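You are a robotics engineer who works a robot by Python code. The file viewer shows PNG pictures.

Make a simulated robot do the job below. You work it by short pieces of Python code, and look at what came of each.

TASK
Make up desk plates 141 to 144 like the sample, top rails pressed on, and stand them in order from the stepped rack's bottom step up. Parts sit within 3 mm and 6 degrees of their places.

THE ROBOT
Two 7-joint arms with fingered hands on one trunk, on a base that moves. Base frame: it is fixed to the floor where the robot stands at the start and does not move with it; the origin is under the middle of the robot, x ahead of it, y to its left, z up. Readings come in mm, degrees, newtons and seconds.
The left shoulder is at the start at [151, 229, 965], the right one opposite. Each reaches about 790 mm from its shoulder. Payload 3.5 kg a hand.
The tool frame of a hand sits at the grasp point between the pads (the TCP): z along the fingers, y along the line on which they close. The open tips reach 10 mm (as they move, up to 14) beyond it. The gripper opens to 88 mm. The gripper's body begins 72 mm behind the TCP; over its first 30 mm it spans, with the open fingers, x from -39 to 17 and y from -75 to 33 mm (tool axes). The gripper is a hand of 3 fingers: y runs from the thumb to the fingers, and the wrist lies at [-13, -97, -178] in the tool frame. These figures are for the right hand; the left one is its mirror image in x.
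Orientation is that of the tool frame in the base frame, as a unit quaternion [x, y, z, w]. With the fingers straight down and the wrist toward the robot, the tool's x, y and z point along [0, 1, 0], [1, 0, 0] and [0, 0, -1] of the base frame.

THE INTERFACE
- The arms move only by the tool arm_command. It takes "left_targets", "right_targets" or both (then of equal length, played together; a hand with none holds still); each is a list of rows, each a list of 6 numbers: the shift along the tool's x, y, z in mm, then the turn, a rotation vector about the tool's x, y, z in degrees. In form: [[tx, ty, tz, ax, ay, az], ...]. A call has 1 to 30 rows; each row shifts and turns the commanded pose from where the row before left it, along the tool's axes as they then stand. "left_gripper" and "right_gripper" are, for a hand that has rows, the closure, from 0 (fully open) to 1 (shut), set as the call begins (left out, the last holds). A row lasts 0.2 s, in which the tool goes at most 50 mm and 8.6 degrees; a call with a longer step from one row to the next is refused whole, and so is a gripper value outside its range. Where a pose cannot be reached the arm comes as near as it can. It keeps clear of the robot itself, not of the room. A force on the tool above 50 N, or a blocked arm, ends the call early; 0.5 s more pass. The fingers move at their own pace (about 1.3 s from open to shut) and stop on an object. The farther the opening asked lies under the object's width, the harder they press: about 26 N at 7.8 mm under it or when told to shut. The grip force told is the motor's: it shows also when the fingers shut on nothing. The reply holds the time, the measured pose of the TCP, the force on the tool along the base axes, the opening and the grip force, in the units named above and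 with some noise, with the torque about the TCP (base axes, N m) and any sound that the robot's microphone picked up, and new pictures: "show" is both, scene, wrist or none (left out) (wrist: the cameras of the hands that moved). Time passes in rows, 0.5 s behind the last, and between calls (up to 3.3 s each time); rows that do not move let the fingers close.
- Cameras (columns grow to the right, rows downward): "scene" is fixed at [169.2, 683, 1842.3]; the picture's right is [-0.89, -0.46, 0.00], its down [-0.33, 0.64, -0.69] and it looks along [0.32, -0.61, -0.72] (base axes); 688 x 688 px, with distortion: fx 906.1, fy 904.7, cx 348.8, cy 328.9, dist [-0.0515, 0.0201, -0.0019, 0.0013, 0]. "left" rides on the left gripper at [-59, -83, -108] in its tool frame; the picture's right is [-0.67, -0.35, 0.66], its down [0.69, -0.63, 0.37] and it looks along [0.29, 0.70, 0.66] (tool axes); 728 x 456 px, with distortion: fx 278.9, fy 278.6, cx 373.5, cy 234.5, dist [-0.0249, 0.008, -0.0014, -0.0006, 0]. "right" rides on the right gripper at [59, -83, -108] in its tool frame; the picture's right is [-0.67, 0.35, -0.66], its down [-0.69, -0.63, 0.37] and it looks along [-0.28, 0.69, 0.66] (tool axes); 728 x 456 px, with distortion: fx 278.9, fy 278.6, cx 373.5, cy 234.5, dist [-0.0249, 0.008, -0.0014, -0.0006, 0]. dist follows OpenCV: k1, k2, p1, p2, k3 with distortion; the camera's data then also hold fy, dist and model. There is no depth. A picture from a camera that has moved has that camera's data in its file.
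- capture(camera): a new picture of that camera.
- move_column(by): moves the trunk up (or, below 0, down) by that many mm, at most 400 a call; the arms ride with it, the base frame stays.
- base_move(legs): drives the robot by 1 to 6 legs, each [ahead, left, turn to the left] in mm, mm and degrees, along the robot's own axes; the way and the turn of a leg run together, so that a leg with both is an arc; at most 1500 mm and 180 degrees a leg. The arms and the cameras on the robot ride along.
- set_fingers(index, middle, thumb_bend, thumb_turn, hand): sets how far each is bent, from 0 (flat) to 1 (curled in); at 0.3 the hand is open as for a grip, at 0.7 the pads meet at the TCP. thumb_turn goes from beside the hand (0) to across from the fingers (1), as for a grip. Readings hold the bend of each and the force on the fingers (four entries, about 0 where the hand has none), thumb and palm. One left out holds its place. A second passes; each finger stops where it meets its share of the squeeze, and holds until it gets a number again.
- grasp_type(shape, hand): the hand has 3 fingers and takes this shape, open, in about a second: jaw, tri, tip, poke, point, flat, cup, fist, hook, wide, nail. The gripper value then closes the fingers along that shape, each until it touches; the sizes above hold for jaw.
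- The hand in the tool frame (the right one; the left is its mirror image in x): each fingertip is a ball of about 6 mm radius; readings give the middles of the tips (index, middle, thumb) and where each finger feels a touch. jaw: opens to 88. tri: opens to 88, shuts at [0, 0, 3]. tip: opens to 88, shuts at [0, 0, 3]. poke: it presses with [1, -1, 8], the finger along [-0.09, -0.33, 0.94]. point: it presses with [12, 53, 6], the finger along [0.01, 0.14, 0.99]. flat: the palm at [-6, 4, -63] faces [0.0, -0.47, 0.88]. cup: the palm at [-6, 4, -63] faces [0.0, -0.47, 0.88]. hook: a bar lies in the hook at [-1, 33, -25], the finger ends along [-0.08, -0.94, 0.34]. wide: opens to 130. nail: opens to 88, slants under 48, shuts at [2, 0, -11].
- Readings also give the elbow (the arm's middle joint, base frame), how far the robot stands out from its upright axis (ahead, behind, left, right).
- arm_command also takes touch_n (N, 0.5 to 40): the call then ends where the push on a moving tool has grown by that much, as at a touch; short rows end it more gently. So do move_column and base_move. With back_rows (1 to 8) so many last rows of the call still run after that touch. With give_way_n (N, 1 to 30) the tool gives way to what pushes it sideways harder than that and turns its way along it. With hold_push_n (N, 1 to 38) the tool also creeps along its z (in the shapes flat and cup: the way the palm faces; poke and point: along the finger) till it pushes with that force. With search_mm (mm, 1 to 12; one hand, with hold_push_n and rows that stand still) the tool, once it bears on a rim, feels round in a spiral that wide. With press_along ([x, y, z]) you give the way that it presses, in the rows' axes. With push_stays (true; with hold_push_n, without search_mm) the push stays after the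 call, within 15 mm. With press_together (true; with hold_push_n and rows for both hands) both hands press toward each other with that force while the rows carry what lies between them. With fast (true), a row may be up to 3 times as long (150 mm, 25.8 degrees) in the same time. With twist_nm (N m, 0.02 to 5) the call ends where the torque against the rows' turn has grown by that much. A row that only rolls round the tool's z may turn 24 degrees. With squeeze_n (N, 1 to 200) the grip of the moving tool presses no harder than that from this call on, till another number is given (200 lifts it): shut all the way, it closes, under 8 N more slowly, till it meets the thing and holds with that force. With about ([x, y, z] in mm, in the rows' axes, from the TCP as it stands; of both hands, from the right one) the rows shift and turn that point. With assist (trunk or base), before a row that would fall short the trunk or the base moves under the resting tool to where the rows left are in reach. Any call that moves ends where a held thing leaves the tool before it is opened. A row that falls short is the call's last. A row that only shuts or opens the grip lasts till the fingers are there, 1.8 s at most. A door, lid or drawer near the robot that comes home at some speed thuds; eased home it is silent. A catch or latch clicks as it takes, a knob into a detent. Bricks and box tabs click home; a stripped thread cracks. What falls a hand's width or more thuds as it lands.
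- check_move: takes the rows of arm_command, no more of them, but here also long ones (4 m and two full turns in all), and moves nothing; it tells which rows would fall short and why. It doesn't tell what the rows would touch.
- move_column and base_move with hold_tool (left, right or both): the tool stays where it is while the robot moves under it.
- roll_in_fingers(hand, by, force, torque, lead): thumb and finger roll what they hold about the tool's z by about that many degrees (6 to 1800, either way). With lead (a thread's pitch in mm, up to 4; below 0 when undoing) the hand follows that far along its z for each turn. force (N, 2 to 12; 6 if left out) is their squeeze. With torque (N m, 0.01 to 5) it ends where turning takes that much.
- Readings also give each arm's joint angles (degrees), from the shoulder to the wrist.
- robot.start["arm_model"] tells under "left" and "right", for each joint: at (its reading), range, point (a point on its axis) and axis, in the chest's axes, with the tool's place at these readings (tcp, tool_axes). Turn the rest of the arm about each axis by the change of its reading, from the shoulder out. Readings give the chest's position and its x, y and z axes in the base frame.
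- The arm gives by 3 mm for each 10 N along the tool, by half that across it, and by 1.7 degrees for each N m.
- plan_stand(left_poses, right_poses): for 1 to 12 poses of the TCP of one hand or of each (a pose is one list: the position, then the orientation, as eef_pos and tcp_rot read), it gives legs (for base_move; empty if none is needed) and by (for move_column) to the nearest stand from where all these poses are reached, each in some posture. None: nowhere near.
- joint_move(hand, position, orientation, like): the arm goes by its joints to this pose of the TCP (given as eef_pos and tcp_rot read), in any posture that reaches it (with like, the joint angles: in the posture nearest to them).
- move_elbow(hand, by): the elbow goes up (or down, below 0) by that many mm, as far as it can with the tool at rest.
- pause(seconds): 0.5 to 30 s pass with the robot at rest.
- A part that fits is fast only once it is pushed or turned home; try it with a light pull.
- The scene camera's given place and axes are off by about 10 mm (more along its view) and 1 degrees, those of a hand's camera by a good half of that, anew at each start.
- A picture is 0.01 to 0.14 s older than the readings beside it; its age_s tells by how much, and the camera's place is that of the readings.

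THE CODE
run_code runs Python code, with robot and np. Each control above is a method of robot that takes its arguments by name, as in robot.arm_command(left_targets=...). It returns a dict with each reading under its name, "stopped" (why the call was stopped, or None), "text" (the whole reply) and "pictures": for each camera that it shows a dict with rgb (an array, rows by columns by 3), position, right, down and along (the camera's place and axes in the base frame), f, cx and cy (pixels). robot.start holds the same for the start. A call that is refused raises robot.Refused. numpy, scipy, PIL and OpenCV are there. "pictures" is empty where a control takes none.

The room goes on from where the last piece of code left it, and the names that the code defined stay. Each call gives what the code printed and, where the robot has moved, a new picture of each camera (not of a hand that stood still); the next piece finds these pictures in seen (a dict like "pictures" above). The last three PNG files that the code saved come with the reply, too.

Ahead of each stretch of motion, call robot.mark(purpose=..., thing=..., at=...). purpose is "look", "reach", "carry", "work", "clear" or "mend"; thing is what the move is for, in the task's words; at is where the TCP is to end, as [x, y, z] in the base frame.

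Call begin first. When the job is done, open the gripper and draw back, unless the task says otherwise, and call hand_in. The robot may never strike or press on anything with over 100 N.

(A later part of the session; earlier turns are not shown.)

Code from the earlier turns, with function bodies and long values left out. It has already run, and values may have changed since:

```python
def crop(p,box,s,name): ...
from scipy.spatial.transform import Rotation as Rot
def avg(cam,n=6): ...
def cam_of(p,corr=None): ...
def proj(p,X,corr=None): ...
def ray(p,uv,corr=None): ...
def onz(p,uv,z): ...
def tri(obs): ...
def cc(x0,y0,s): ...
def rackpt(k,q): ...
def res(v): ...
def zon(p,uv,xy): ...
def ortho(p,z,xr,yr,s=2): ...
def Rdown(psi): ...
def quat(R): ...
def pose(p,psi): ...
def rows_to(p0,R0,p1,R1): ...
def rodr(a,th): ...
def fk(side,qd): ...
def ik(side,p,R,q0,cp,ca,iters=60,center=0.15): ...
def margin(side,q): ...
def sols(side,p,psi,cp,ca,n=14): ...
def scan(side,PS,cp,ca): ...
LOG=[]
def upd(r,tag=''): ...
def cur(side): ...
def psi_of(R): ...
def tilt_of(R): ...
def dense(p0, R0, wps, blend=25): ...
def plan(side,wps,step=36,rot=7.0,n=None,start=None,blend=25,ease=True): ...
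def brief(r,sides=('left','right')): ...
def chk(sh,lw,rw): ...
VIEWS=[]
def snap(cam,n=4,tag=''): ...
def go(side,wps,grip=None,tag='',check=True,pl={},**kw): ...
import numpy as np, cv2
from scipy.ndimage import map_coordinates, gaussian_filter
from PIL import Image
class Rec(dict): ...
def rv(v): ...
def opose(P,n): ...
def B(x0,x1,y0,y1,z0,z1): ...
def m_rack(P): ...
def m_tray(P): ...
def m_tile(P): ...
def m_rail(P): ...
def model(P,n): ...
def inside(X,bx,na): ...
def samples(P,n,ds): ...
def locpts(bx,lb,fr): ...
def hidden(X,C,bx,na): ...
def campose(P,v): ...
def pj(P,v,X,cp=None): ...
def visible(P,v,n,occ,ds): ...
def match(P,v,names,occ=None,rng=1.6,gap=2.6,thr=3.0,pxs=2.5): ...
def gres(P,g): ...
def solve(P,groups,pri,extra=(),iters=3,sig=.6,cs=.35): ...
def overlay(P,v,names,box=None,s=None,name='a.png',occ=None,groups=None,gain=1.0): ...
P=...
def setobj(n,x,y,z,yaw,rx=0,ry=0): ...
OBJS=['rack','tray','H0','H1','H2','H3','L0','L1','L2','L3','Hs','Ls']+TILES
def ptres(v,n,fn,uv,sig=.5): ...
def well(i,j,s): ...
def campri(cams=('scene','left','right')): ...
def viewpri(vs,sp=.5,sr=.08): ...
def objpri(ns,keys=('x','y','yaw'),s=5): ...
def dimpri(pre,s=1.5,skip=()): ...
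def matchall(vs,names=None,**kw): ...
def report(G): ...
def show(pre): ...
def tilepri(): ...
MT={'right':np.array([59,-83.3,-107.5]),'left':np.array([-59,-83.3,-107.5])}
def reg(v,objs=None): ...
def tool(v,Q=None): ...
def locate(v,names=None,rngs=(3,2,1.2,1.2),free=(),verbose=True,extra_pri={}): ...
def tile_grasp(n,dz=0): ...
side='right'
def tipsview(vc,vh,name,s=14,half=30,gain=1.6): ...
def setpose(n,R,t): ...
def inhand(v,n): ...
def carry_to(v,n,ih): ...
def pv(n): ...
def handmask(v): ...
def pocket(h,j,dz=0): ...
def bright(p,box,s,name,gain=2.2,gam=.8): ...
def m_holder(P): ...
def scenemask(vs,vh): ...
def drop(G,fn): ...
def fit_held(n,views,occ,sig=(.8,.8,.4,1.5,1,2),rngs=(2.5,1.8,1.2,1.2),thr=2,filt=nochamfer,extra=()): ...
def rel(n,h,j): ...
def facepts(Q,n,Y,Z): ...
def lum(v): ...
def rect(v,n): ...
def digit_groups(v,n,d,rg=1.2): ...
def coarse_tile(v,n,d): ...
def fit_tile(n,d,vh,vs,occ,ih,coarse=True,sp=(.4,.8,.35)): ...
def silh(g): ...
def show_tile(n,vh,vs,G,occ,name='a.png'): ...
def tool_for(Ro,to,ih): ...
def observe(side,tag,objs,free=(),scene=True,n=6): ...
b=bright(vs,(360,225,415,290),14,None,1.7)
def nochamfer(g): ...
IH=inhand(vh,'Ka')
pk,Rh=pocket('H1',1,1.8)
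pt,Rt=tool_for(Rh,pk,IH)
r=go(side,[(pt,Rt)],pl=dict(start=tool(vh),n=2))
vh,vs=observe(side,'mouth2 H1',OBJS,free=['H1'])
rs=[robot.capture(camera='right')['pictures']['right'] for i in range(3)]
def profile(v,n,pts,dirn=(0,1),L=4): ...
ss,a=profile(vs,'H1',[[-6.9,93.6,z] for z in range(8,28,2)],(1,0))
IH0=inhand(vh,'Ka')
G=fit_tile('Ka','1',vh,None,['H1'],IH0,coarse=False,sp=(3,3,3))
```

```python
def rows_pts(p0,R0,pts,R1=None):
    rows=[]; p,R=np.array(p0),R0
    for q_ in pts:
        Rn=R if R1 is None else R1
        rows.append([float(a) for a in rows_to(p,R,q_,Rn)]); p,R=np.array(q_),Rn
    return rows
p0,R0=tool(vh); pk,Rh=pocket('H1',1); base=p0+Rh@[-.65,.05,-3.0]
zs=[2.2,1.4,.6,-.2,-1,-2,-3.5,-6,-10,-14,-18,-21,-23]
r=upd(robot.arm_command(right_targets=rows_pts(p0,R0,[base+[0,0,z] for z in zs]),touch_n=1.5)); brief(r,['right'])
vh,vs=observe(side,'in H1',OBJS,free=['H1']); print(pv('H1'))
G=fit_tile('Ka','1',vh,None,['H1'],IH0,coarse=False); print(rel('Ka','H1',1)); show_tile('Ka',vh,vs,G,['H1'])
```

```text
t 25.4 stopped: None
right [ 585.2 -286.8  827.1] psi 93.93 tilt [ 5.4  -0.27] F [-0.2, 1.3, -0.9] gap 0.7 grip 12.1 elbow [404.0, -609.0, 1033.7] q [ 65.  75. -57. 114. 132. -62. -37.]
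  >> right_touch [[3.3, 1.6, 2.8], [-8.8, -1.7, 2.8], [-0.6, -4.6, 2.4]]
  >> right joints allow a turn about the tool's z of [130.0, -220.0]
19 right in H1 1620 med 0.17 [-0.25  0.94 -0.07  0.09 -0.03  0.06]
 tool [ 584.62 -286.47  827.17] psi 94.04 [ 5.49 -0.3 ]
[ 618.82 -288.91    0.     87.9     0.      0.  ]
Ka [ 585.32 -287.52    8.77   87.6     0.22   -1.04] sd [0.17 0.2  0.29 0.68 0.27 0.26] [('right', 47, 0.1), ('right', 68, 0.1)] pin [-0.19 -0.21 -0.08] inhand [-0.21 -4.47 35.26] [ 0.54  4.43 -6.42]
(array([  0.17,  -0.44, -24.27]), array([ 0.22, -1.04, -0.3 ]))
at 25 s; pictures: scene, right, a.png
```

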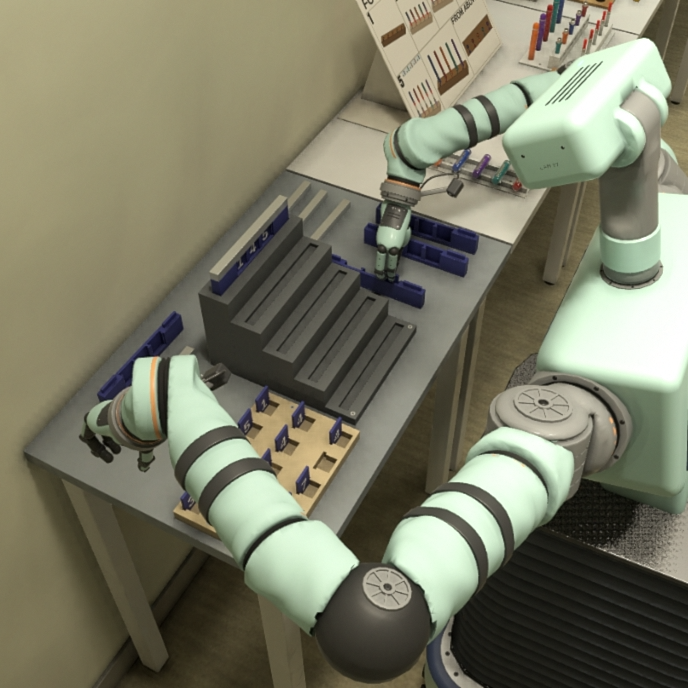

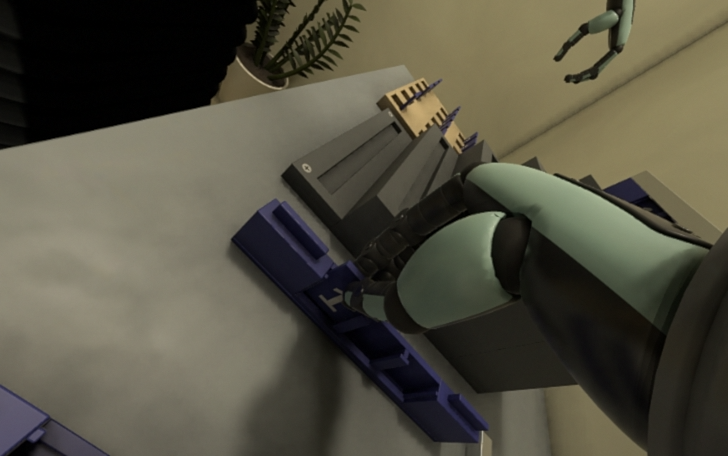

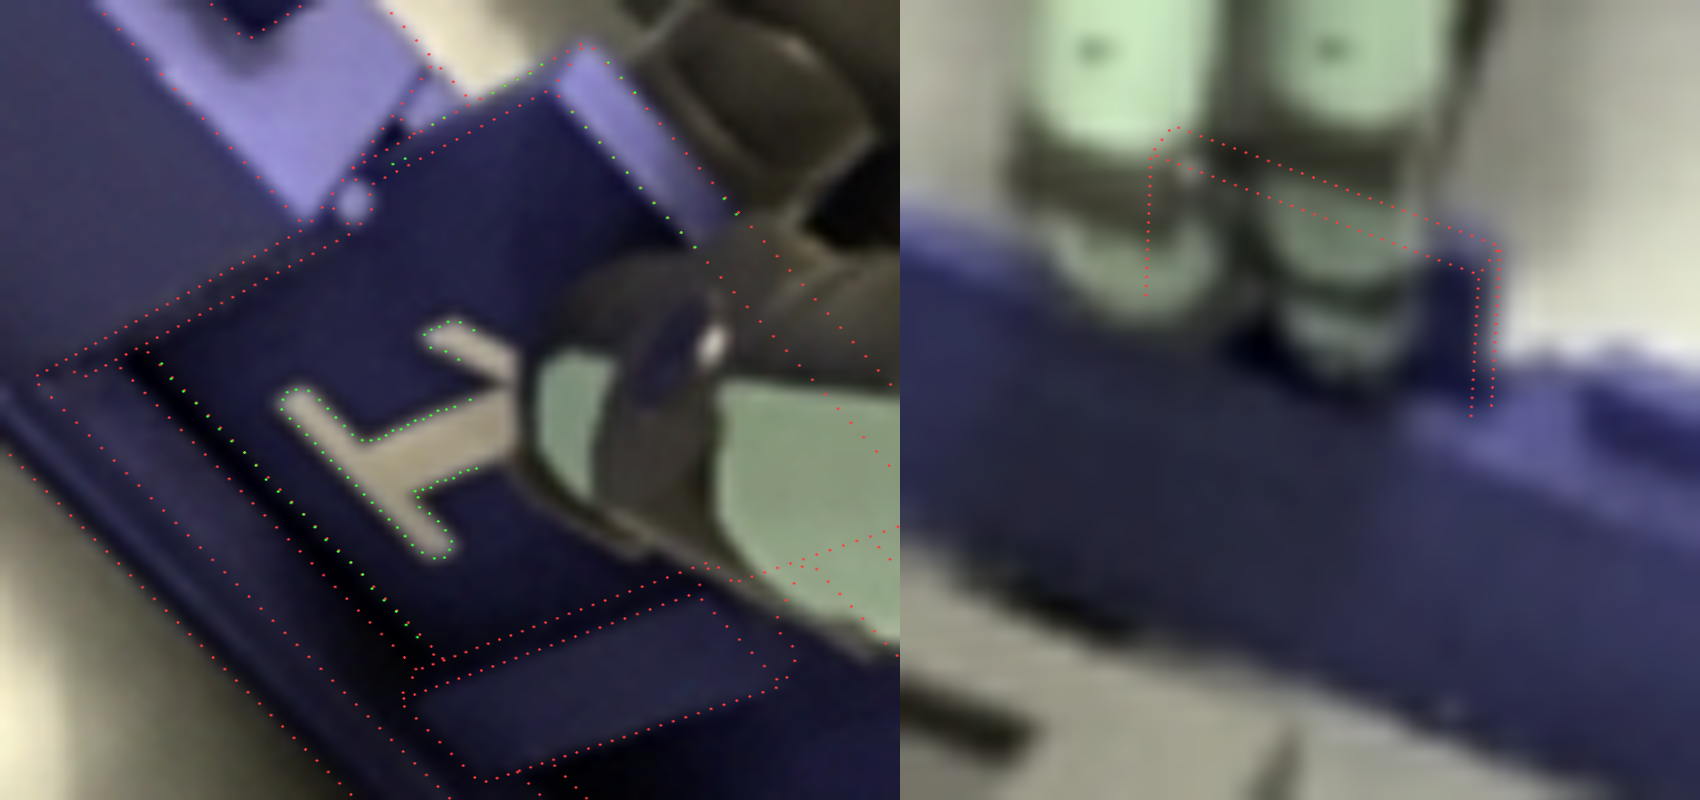

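```python
IHQ={'right':(Rdown(0).T@rv([0.4,5.3,-6.]),np.array([-1.,-1.4,2.6]))}   # the tile's rest attitude in the fingers, and the pinch point
def tile_grasp(side,n):
    R,t=opose(P,n); R=rv([0,0,P['tray.yaw']]); Rt=R@IHQ[side][0].T
    return t+R@[0,0,P['k.h']-6]-Rt@IHQ[side][1],Rt
def seat(n,h,j):
    R,t=opose(P,h); setpose(n,R,t+R@[0,j*P['h.p'],P['h.f0']])
def release(side,grip=.72):
    r=upd(robot.arm_command(**{side+'_targets':[[0]*6],side+'_gripper':grip})); brief(r,[side]); return r
p0,R0=tool(vh)
robot.mark(purpose='clear',thing='digit tile 1 in desk plate 141',at=[float(a) for a in p0+[0,0,40]])
r=release(side,.70)
seat('Ka','H1',1); OBJS.append('Ka')
v=snap(side,4,'released'); reg(v,OBJS); G=locate(v,free=['H1']); print(pv('H1'))
seat('Ka','H1',1); k0=pv('Ka'); G=fit_tile('Ka','1',v,None,['H1'],inhand(v,'Ka'),coarse=False,sp=(.5,.3,3)); print(rel('Ka','H1',1)); show_tile('Ka',v,None,G,['H1'])
```

```text
t 26.9 stopped: None
right [ 585.1 -286.8  827.1] psi 93.93 tilt [ 5.4  -0.27] F [0.1, -0.3, -0.1] gap 26.3 grip 0.0 elbow [404.0, -609.0, 1033.7] q [ 65.  75. -57. 114. 132. -62. -37.]
  >> left_mean force [0.09, -0.09, -0.03]
  >> right_mean force [-0.03, -0.08, 0.04]
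  >> right joints allow a turn about the tool's z of [130.0, -220.0]
21 right released 1551 med 0.17 [-0.17  0.87 -0.    0.08 -0.03  0.09]
 tool [ 584.58 -286.52  827.27] psi 94.07 [ 5.48 -0.29]
[ 618.91 -288.88    0.     87.92    0.      0.  ]
Ka [ 585.16 -287.58    4.26   87.46   -0.15   -0.35] sd [0.2  0.22 0.34 0.44 0.35 0.22] [('right', 48, 0.06), ('right', 97, 0.11)] pin [-0.11 -0.01 -1.27] inhand [-0.02 -4.9  39.85] [ 0.2   5.14 -6.57]
(array([  0.09,  -0.2 , -28.77]), array([-0.15, -0.35, -0.46]))
at 27 s; pictures: scene, right, a.png
```

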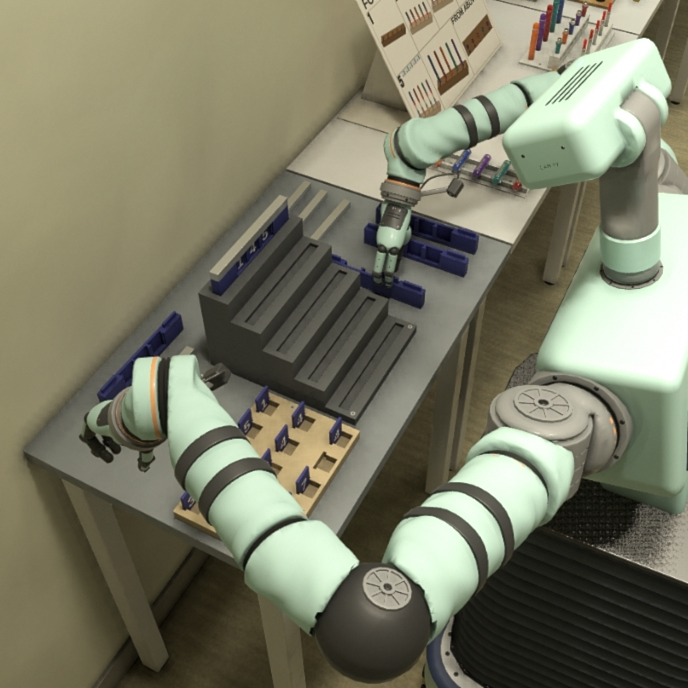

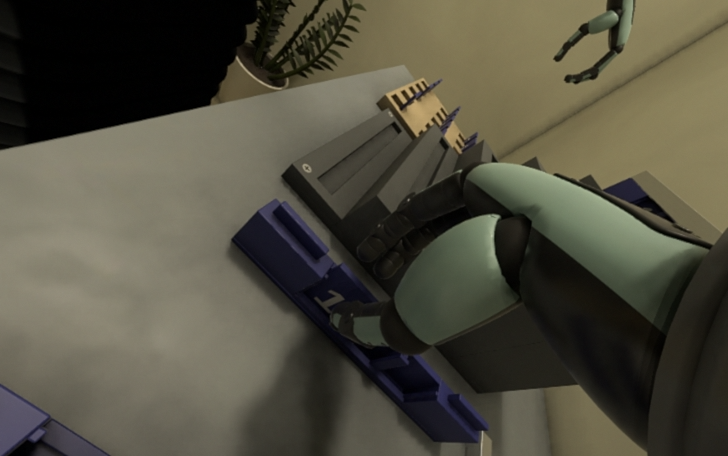

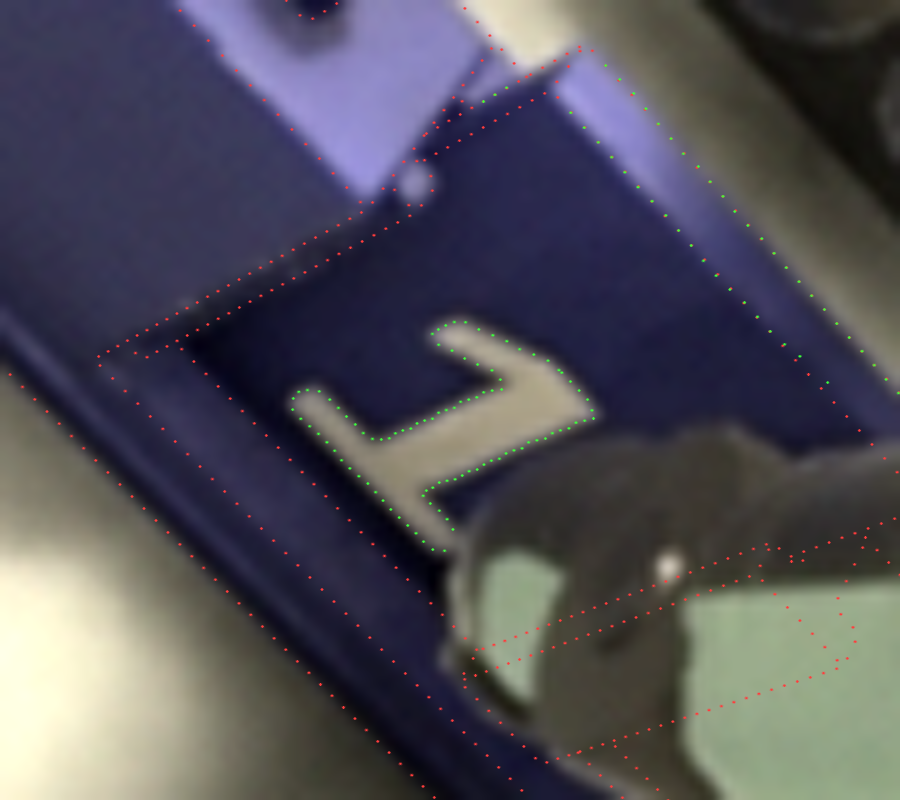

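```python
P['h.f0']=4.1
def grip_tile(side,n,d,sq=12):
    r=upd(robot.arm_command(**{side+'_targets':[[0]*6],side+'_gripper':1},squeeze_n=sq)); brief(r,[side]); print(r[side+'_fingertips'],r[side+'_finger forces'])
    OBJS.remove(n); v=snap(side,5,'grip '+n); reg(v,OBJS); locate(v)
    G=fit_tile(n,d,v,None,['tray'],inhand(v,n),coarse=False,sp=(.5,1,.2)); return v,inhand(v,n),G
g,Rg=tile_grasp(side,'K00'); print(g,psi_of(Rg),tilt_of(Rg))
p0,R0=tool(v)
robot.mark(purpose='reach',thing='digit tile 4 for desk plate 141',at=[float(a) for a in g])
r=go(side,[(p0+[0,0,45],R0,22),((545,-140,885),rv([0,0,45])@Rg,80),(g+[0,0,50],Rg,28),(g,Rg)],grip=.68,pl=dict(start=(p0,R0),step=32))
v=snap(side,4,'at K00'); reg(v,OBJS); G=locate(v); print('err',tool(v)[0]-g)
```

```text
[529.51  18.49 823.61] 4.486198759062603 [-0.26 -5.31]
t 30.8 stopped: None
right [528.1  20.8 822.2] psi 4.66 tilt [-0.36 -5.13] F [0.6, 0.4, 0.2] gap 28.4 grip 0.1 elbow [525.6, -255.4, 1069.9] q [ 107.    8.  -88.  105.   88. -118.  158.]
  >> right joints allow a turn about the tool's z of [10.0, -210.0]
22 right at K00 1849 med 0.11 [ 0.89 -0.17  0.5  -0.07  0.03 -0.02]
 tool [528.93  19.42 822.95] psi 4.66 [-0.43 -5.03]
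err [-0.58  0.93 -0.66]
at 31 s; pictures: scene, right
```

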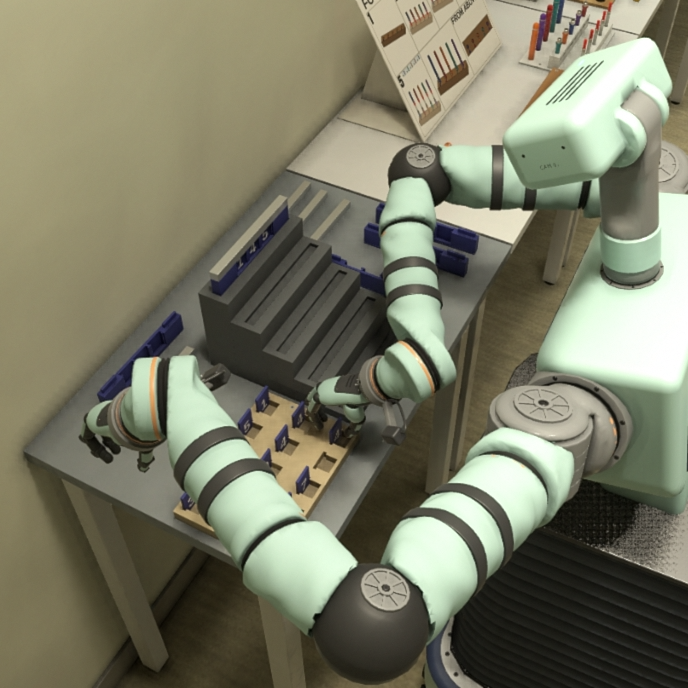

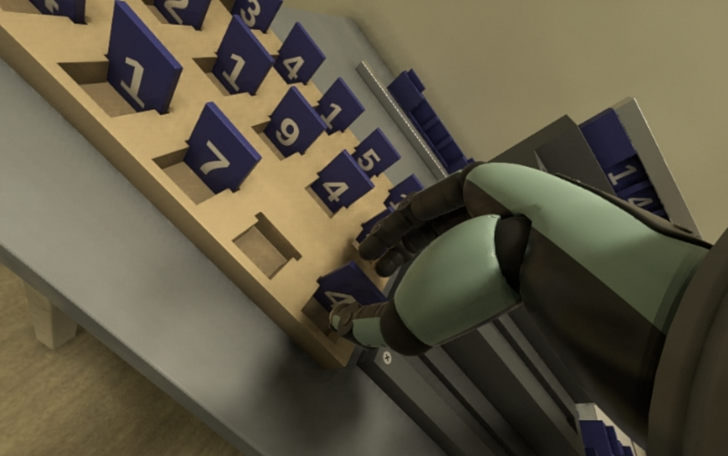

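```python
v,IH,G=grip_tile(side,'K00','4')
P.update({'Kb.'+k:P['K00.'+k] for k in['x','y','z','yaw','rx','ry']})
pk,Rh=pocket('H1',0,7); pt,Rt=tool_for(Rh,pk,IH); p0,R0=tool(v)
robot.mark(purpose='carry',thing='digit tile 4 into the middle pocket of desk plate 141',at=[float(a) for a in pt-[0,0,30]])
r=go(side,[(p0+[0,0,22],R0,4),(p0+[3,-10,70],R0,30),((550,-150,903),rv([0,0,45])@R0,80),(pt+[0,0,45],Rt,25),(pt,Rt)],pl=dict(start=(p0,R0),step=32))
print(r['right_fingertips'],r['right_finger forces'])
vh,vs=observe(side,'hover H1 b',OBJS,free=['H1']); print(pv('H1')); print('arm err',Rh.T@(tool(vh)[0]-pt))
G=fit_tile('Kb','4',vh,None,['H1','Ka'],IH); print(rel('Kb','H1',0)); show_tile('Kb',vh,vs,G,['H1','Ka'])
```

```text
t 32.5 stopped: None
right [526.9  19.9 822.6] psi 4.73 tilt [-0.28 -5.04] F [0.3, 0.0, -0.2] gap 0.4 grip 12.1 elbow [525.5, -255.7, 1064.2] q [ 107.    8.  -88.  105.   88. -118.  158.]
  >> left_mean force [-0.01, 0.27, 0.02]
  >> right_mean force [0.06, 0.06, 0.15]
  >> right_touch [[5.4, 0.7, 3.8], [-8.9, -1.0, 2.4], [0.1, -4.3, 3.2]]
  >> right joints allow a turn about the tool's z of [10.0, -210.0]
[[5.0, 4.6, 2.8], [-9.5, 3.7, 3.1], [-0.1, -7.6, 1.7]] [3.4, 2.6, 0.0, 0.1, 6.0, 0.0]
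23 right grip K00 1862 med 0.11 [ 1.57 -0.18  0.22 -0.07  0.02 -0.01]
 tool [529.39  19.15 822.4 ] psi 4.70 [-0.38 -5.02]
K00 [528.94  17.47   4.95  -2.23   0.52  -1.95] sd [0.13 0.12 0.18 0.38 0.2  0.24] [('right', 69, 0.08), ('right', 66, 0.12)] pin [-0.1  -0.66  0.02] inhand [-1.16 -3.59 34.41] [ 0.89  3.03 -6.93]
t 36.7 stopped: None
right [ 615.6 -287.9  859.4] psi 94.84 tilt [ 2.9  -0.68] F [0.1, 0.3, -0.4] gap 1.0 grip 12.2 elbow [420.8, -593.0, 1034.1] q [ 68.  71. -51. 107. 134. -74. -31.]
  >> right_touch [[5.2, 0.7, 2.7], [-7.4, -0.7, 3.2], [0.4, -4.6, 1.8]]
  >> right joints allow a turn about the tool's z of [130.0, -60.0]
[[5.0, 4.6, 2.8], [-8.4, 3.3, 3.3], [0.4, -6.8, 2.4]] [5.7, 5.2, 0.0, 0.0, 10.6, 0.0]
24 right hover H1 b 1678 med 0.17 [-0.52  0.7   0.2  -0.01 -0.09  0.02]
 tool [ 615.19 -287.82  859.45] psi 94.88 [ 2.89 -0.85]
[ 618.83 -288.99    0.     87.85    0.      0.  ]
arm err [-0.62  1.74  2.01]
coarse ncc 0.97 pitch 0 roll 1
Kb [ 616.71 -289.76   42.15   88.71    0.38    0.77] sd [0.12 0.19 0.27 0.36 0.16 0.23] [('right', 81, 0.1), ('right', 67, 0.15)] pin [ 0.19  0.17 -0.09] inhand [-0.69 -3.74 34.3 ] [ 1.37  3.61 -6.15]
(array([-0.82,  2.09,  9.11]), array([0.38, 0.78, 0.86]))
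at 37 s; pictures: scene, right, a.png
```

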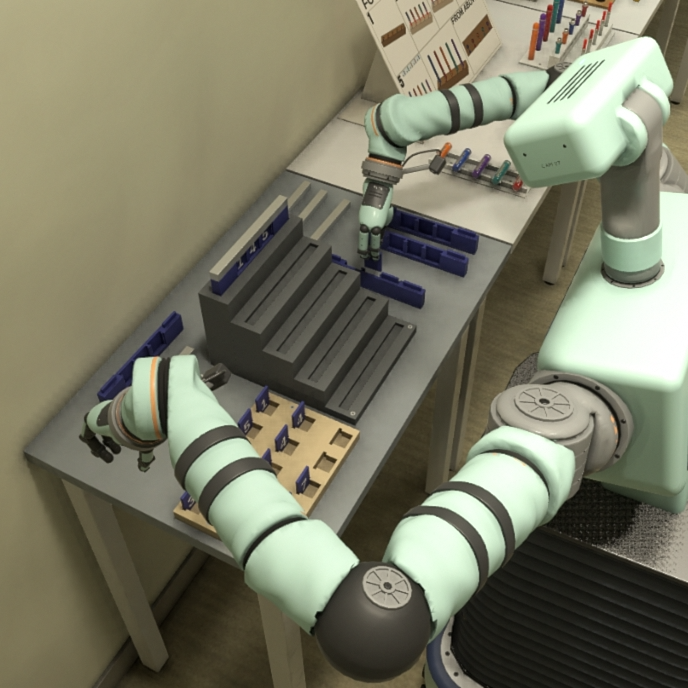

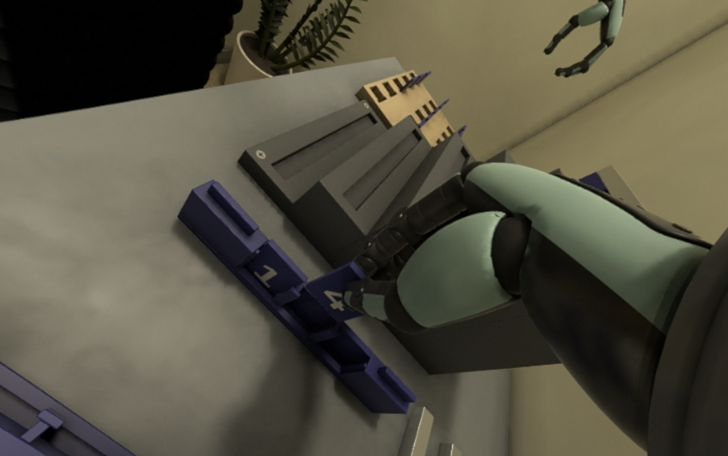

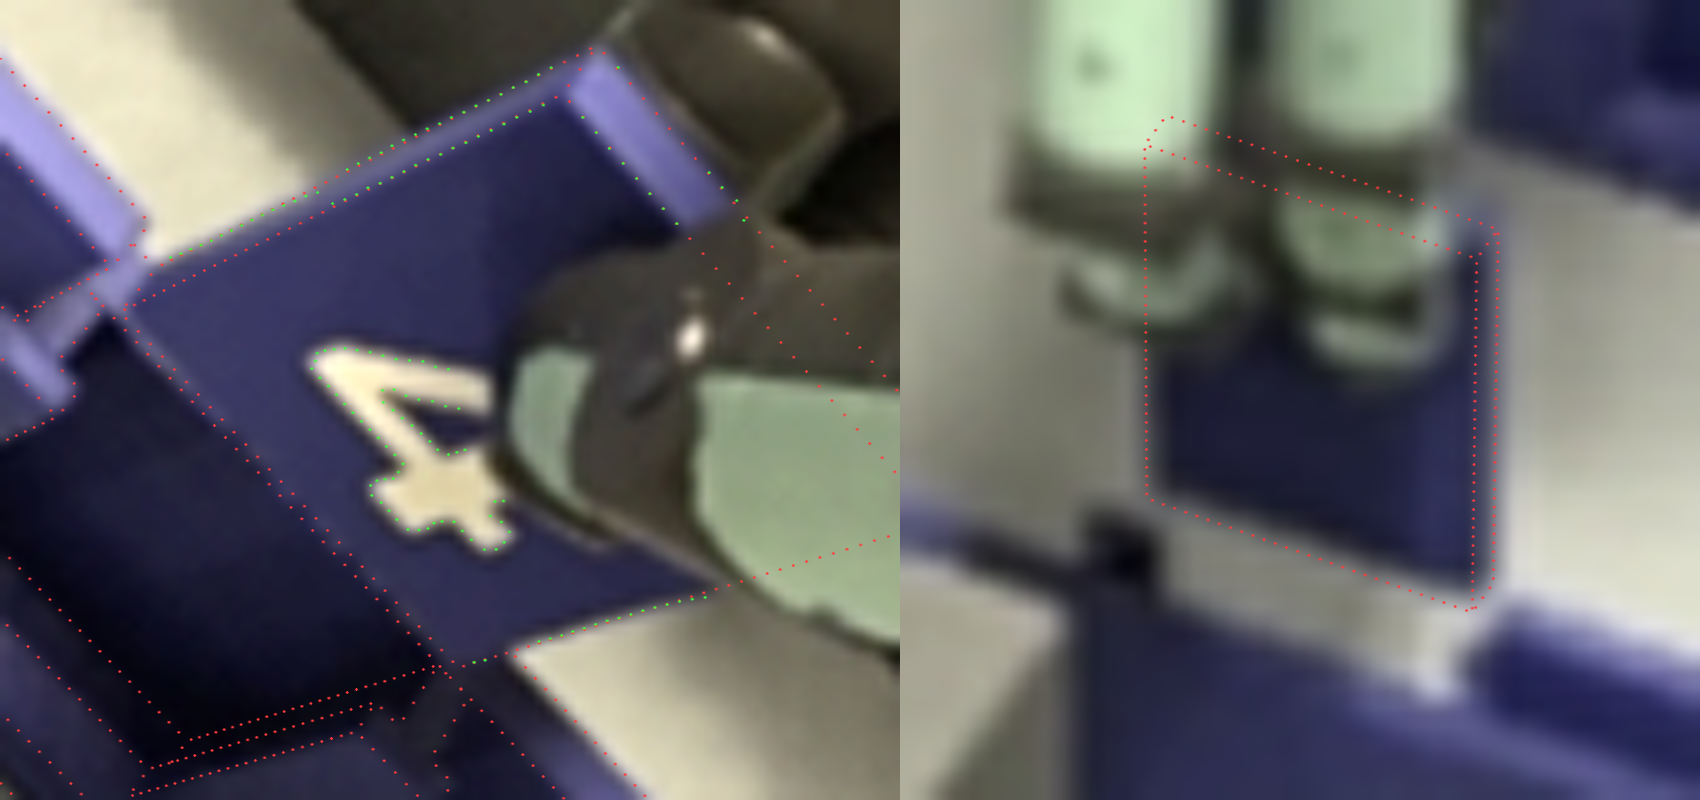

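```python
IH=inhand(vh,'Kb')
def isbot(g): return (g['ax']==1)&(g['fr'][:,2]<.01)
def botres(v,n,occ,gap=2.0,thr=2):
    G=drop(match(P,v,[n],occ=occ,rng=1.5,gap=gap,thr=thr,pxs=1.0),lambda g:isbot(g)&(np.abs(g['fr'][:,1]-.5)<.4))
    for g in G:
        R,t=opose(P,n); bx,na=model(P,n); X=locpts(bx,g['lb'],g['fr'])@R.T+t; up=pj(P,v,X+R[:,2])-pj(P,v,X); s=(up*g['nr']).sum(1)
        print(v['tag'],v['cam'],'bottom edge is higher by mm',np.median(-gres(P,g)/s).round(2),len(s))
botres(vs,'Kb',['H1','Ka'],.3,8)
keep=pv('Ka'); kH=pv('H1'); P['H1.x'],P['H1.y'],P['H1.yaw']=618.08,-288.85,87.85
nochamfer=lambda g:~isbot(g)
w=VIEWS[17]; G=fit_tile('Ka','1',w,None,['H1'],IH0,coarse=False); print(rel('Ka','H1',1)); botres(w,'Ka',['H1']); botres(VIEWS[18],'Ka',['H1'],.3,8)
G=fit_tile('Ka','1',w,None,['H1'],IH0,coarse=False,sp=(3,3,3)); print(rel('Ka','H1',1)); botres(w,'Ka',['H1']); botres(VIEWS[18],'Ka',['H1'],.3,8)
setobj('Ka',*keep); setobj('H1',*kH)
bright(w,(296,282,346,332),22,'a.png',3.5)
```

```text
hover H1 b scene bottom edge is higher by mm 1.32 12
Ka [ 584.38 -286.61   35.74   88.06   -0.07   -0.46] sd [0.13 0.19 0.26 0.43 0.17 0.22] [('right', 69, 0.09), ('right', 69, 0.23)] pin [ 0.03 -0.06 -0.1 ] inhand [-0.1  -4.67 35.21] [ 0.32  5.04 -6.01]
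(array([ 0.99, -0.22,  2.7 ]), array([-0.07, -0.46,  0.21]))
mouth2 H1 right bottom edge is higher by mm -0.44 23
mouth2 H1 scene bottom edge is higher by mm 1.38 8
Ka [ 584.25 -286.86   36.13   88.32   -0.08   -0.57] sd [0.21 0.36 0.53 0.53 0.17 0.26] [('right', 70, 0.11), ('right', 68, 0.21)] pin [ 0.19 -0.33 -0.53] inhand [ 0.05 -4.88 34.79] [ 0.32  4.93 -5.74]
(array([ 0.73, -0.09,  3.1 ]), array([-0.08, -0.57,  0.47]))
mouth2 H1 right bottom edge is higher by mm -0.43 23
mouth2 H1 scene bottom edge is higher by mm 0.75 5
at 37 s; pictures: a.png
```

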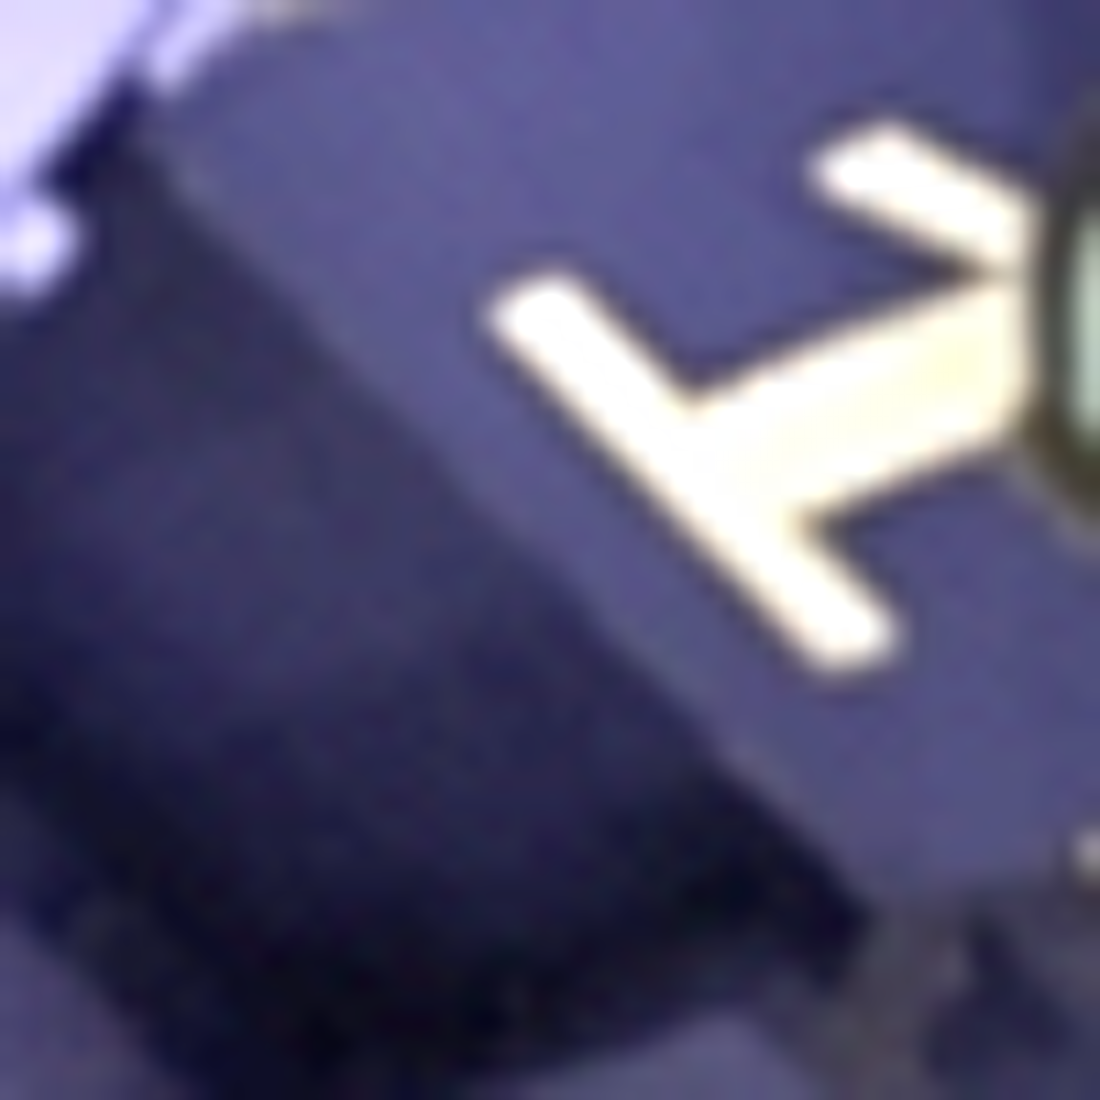

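```python
def nochamfer(g): return np.ones(len(g['m']),bool)
SB=.55
def biased(v,ih,s=None):
    c=MT[v['cam']]-ih[1]; return ih[0],ih[1]+(SB if s is None else s)*c/np.linalg.norm(c)
def relb(v,n,h,j):
    ih=biased(v,inhand(v,n)); p,R=tool(v); pk,Rh=pocket(h,j); return Rh.T@(p+R@ih[1]-pk),Rot.from_matrix(Rh.T@R@ih[0]).as_rotvec(degrees=True)
def to_mouth(side,vh,n,d,h,j,occ,dz=2.5):
    ih=inhand(vh,n); pk,Rh=pocket(h,j,dz); pt,Rt=tool_for(Rh,pk,biased(vh,ih))
    r=go(side,[(pt+[0,0,2],Rt,1.5),(pt,Rt)],pl=dict(start=tool(vh),n=3))
    v,vs=observe(side,'mouth '+n,OBJS,free=[h]); print(pv(h),'arm err',Rh.T@(tool(v)[0]-pt))
    G=fit_tile(n,d,v,None,occ,ih); print('REL',relb(v,n,h,j)); show_tile(n,v,vs,G,occ); return v,vs
vh,vs=to_mouth(side,vh,'Kb','4','H1',0,['H1','Ka']); botres(vs,'Kb',['H1','Ka'],.3,8)
```

```text
t 37.7 stopped: None
right [ 616.2 -286.5  851.4] psi 93.94 tilt [ 3.6  -1.25] F [-0.4, -0.2, -0.4] gap 0.9 grip 11.8 elbow [423.6, -595.1, 1027.6] q [ 66.  70. -51. 107. 132. -73. -32.]
  >> right_touch [[5.5, 1.2, 3.2], [-8.1, -0.6, 3.5], [-0.9, -4.3, 2.1]]
  >> right joints allow a turn about the tool's z of [130.0, -70.0]
26 right mouth Kb 1773 med 0.17 [ 0.08  0.04  0.25  0.05 -0.01  0.03]
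 tool [ 616.68 -287.47  851.72] psi 94.03 [ 3.62 -1.3 ]
[ 618.73 -288.98    0.     87.82    0.      0.  ] arm err [-0.28  0.58 -0.7 ]
coarse ncc 0.97 pitch -1 roll -1
Kb [ 618.53 -288.98   34.51   86.68   -0.01    0.19] sd [0.13 0.17 0.26 0.33 0.17 0.19] [('right', 91, 0.13), ('right', 65, 0.14)] pin [-0.13  0.1  -0.09] inhand [-0.81 -3.74 34.2 ] [ 1.32  3.8  -7.3 ]
REL (array([-0.3 ,  0.36,  1.9 ]), array([-0.01,  0.19, -1.15]))
mouth Kb scene bottom edge is higher by mm 1.07 6
at 38 s; pictures: scene, right, a.png
```

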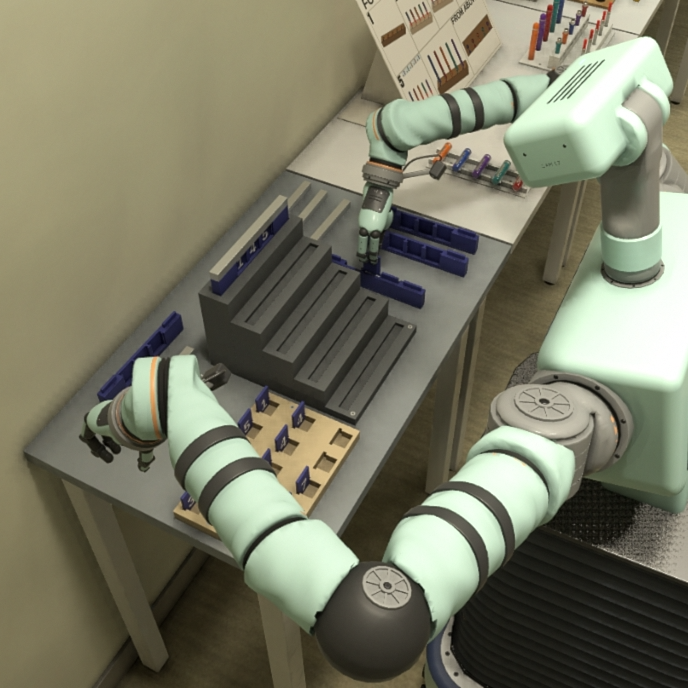

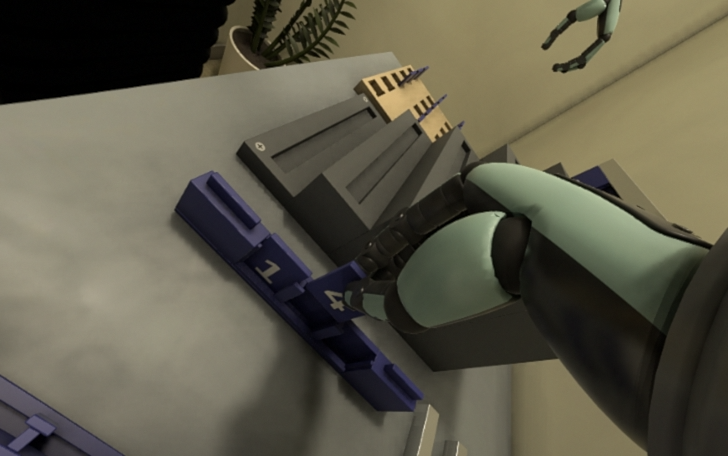

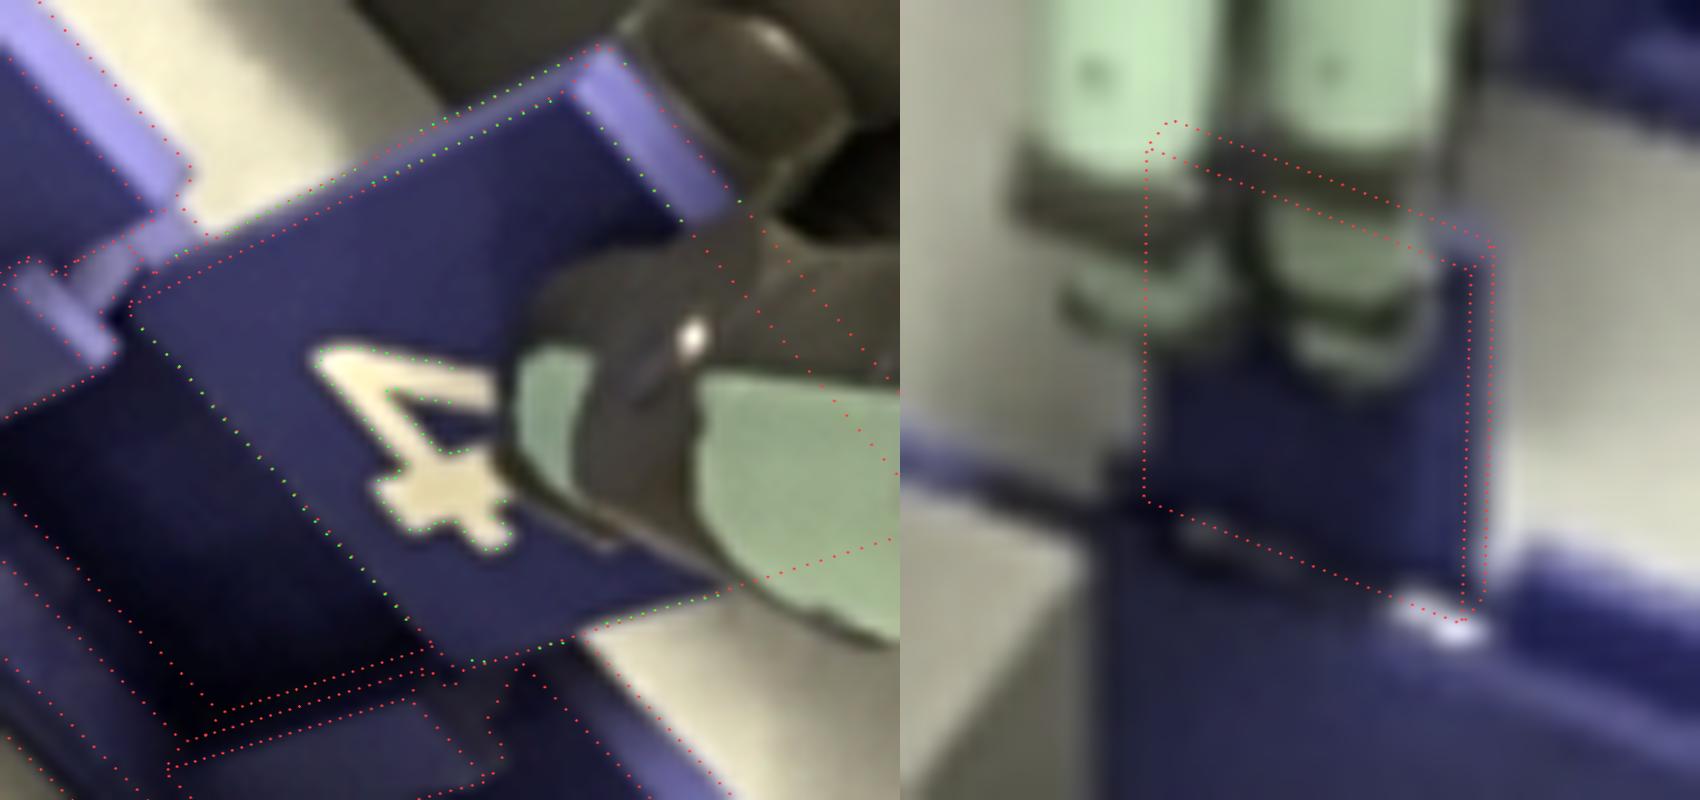

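```python
def insert(side,vh,n,d,h,j,occ,gain=.85,depth=23,bias=(0,0),touch=1.5):
    ih=inhand(vh,n); ihb=biased(vh,ih); p0,R0=tool(vh); e,a=relb(vh,n,h,j); pk,Rh=pocket(h,j)
    Ro=Rh@rv(a*(1-gain)); c=pk+Rh@[e[0]*(1-gain)+bias[0],e[1]*(1-gain)+bias[1],0]; pt,Rt=tool_for(Ro,c,ihb)
    z0=e[2]; zs=[z0-.2]+list(np.arange(z0-.9,-1.3,-.8))+[-2.2,-3.8,-6.5,-10.5,-15,-19,-depth+1.5,-depth]
    r=upd(robot.arm_command(**{side+'_targets':rows_pts(p0,R0,[pt+[0,0,z] for z in zs],Rt)},touch_n=touch)); brief(r,[side])
    v,vs=observe(side,'in '+n,OBJS,free=[h]); print(pv(h))
    G=fit_tile(n,d,v,None,occ,ih,coarse=r['stopped'] is not None); print('REL',relb(v,n,h,j)); show_tile(n,v,vs,G,occ); return r,v
r,vh=insert(side,vh,'Kb','4','H1',0,['H1','Ka'])
```

```text
t 40.5 stopped: None
right [ 616.8 -288.3  826.5] psi 94.87 tilt [ 4.18 -1.2 ] F [0.5, 0.8, 0.9] gap 0.9 grip 12.5 elbow [420.9, -592.9, 1010.5] q [ 63.  68. -51. 106. 131. -71. -36.]
  >> right_touch [[4.6, 1.0, 3.2], [-8.7, 0.0, 2.9], [-1.0, -2.5, 1.6]]
  >> right joints allow a turn about the tool's z of [130.0, -220.0]
28 right in Kb 2029 med 0.19 [-0.07  0.43  0.11  0.02 -0.02  0.03]
 tool [ 617.26 -288.08  826.68] psi 94.92 [ 4.21 -1.25]
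[ 619.21 -289.1     0.     87.83    0.      0.  ]
Kb [ 619.18 -289.12    9.53   87.73    0.2    -0.59] sd [0.18 0.2  0.29 0.58 0.27 0.25] [('right', 41, 0.08), ('right', 66, 0.12)] pin [-0.15 -0.03 -0.07] inhand [-0.87 -3.64 34.14] [ 1.5   3.58 -7.14]
REL (array([ -0.31,   0.19, -23.08]), array([ 0.2 , -0.59, -0.1 ]))
at 41 s; pictures: scene, right, a.png
```

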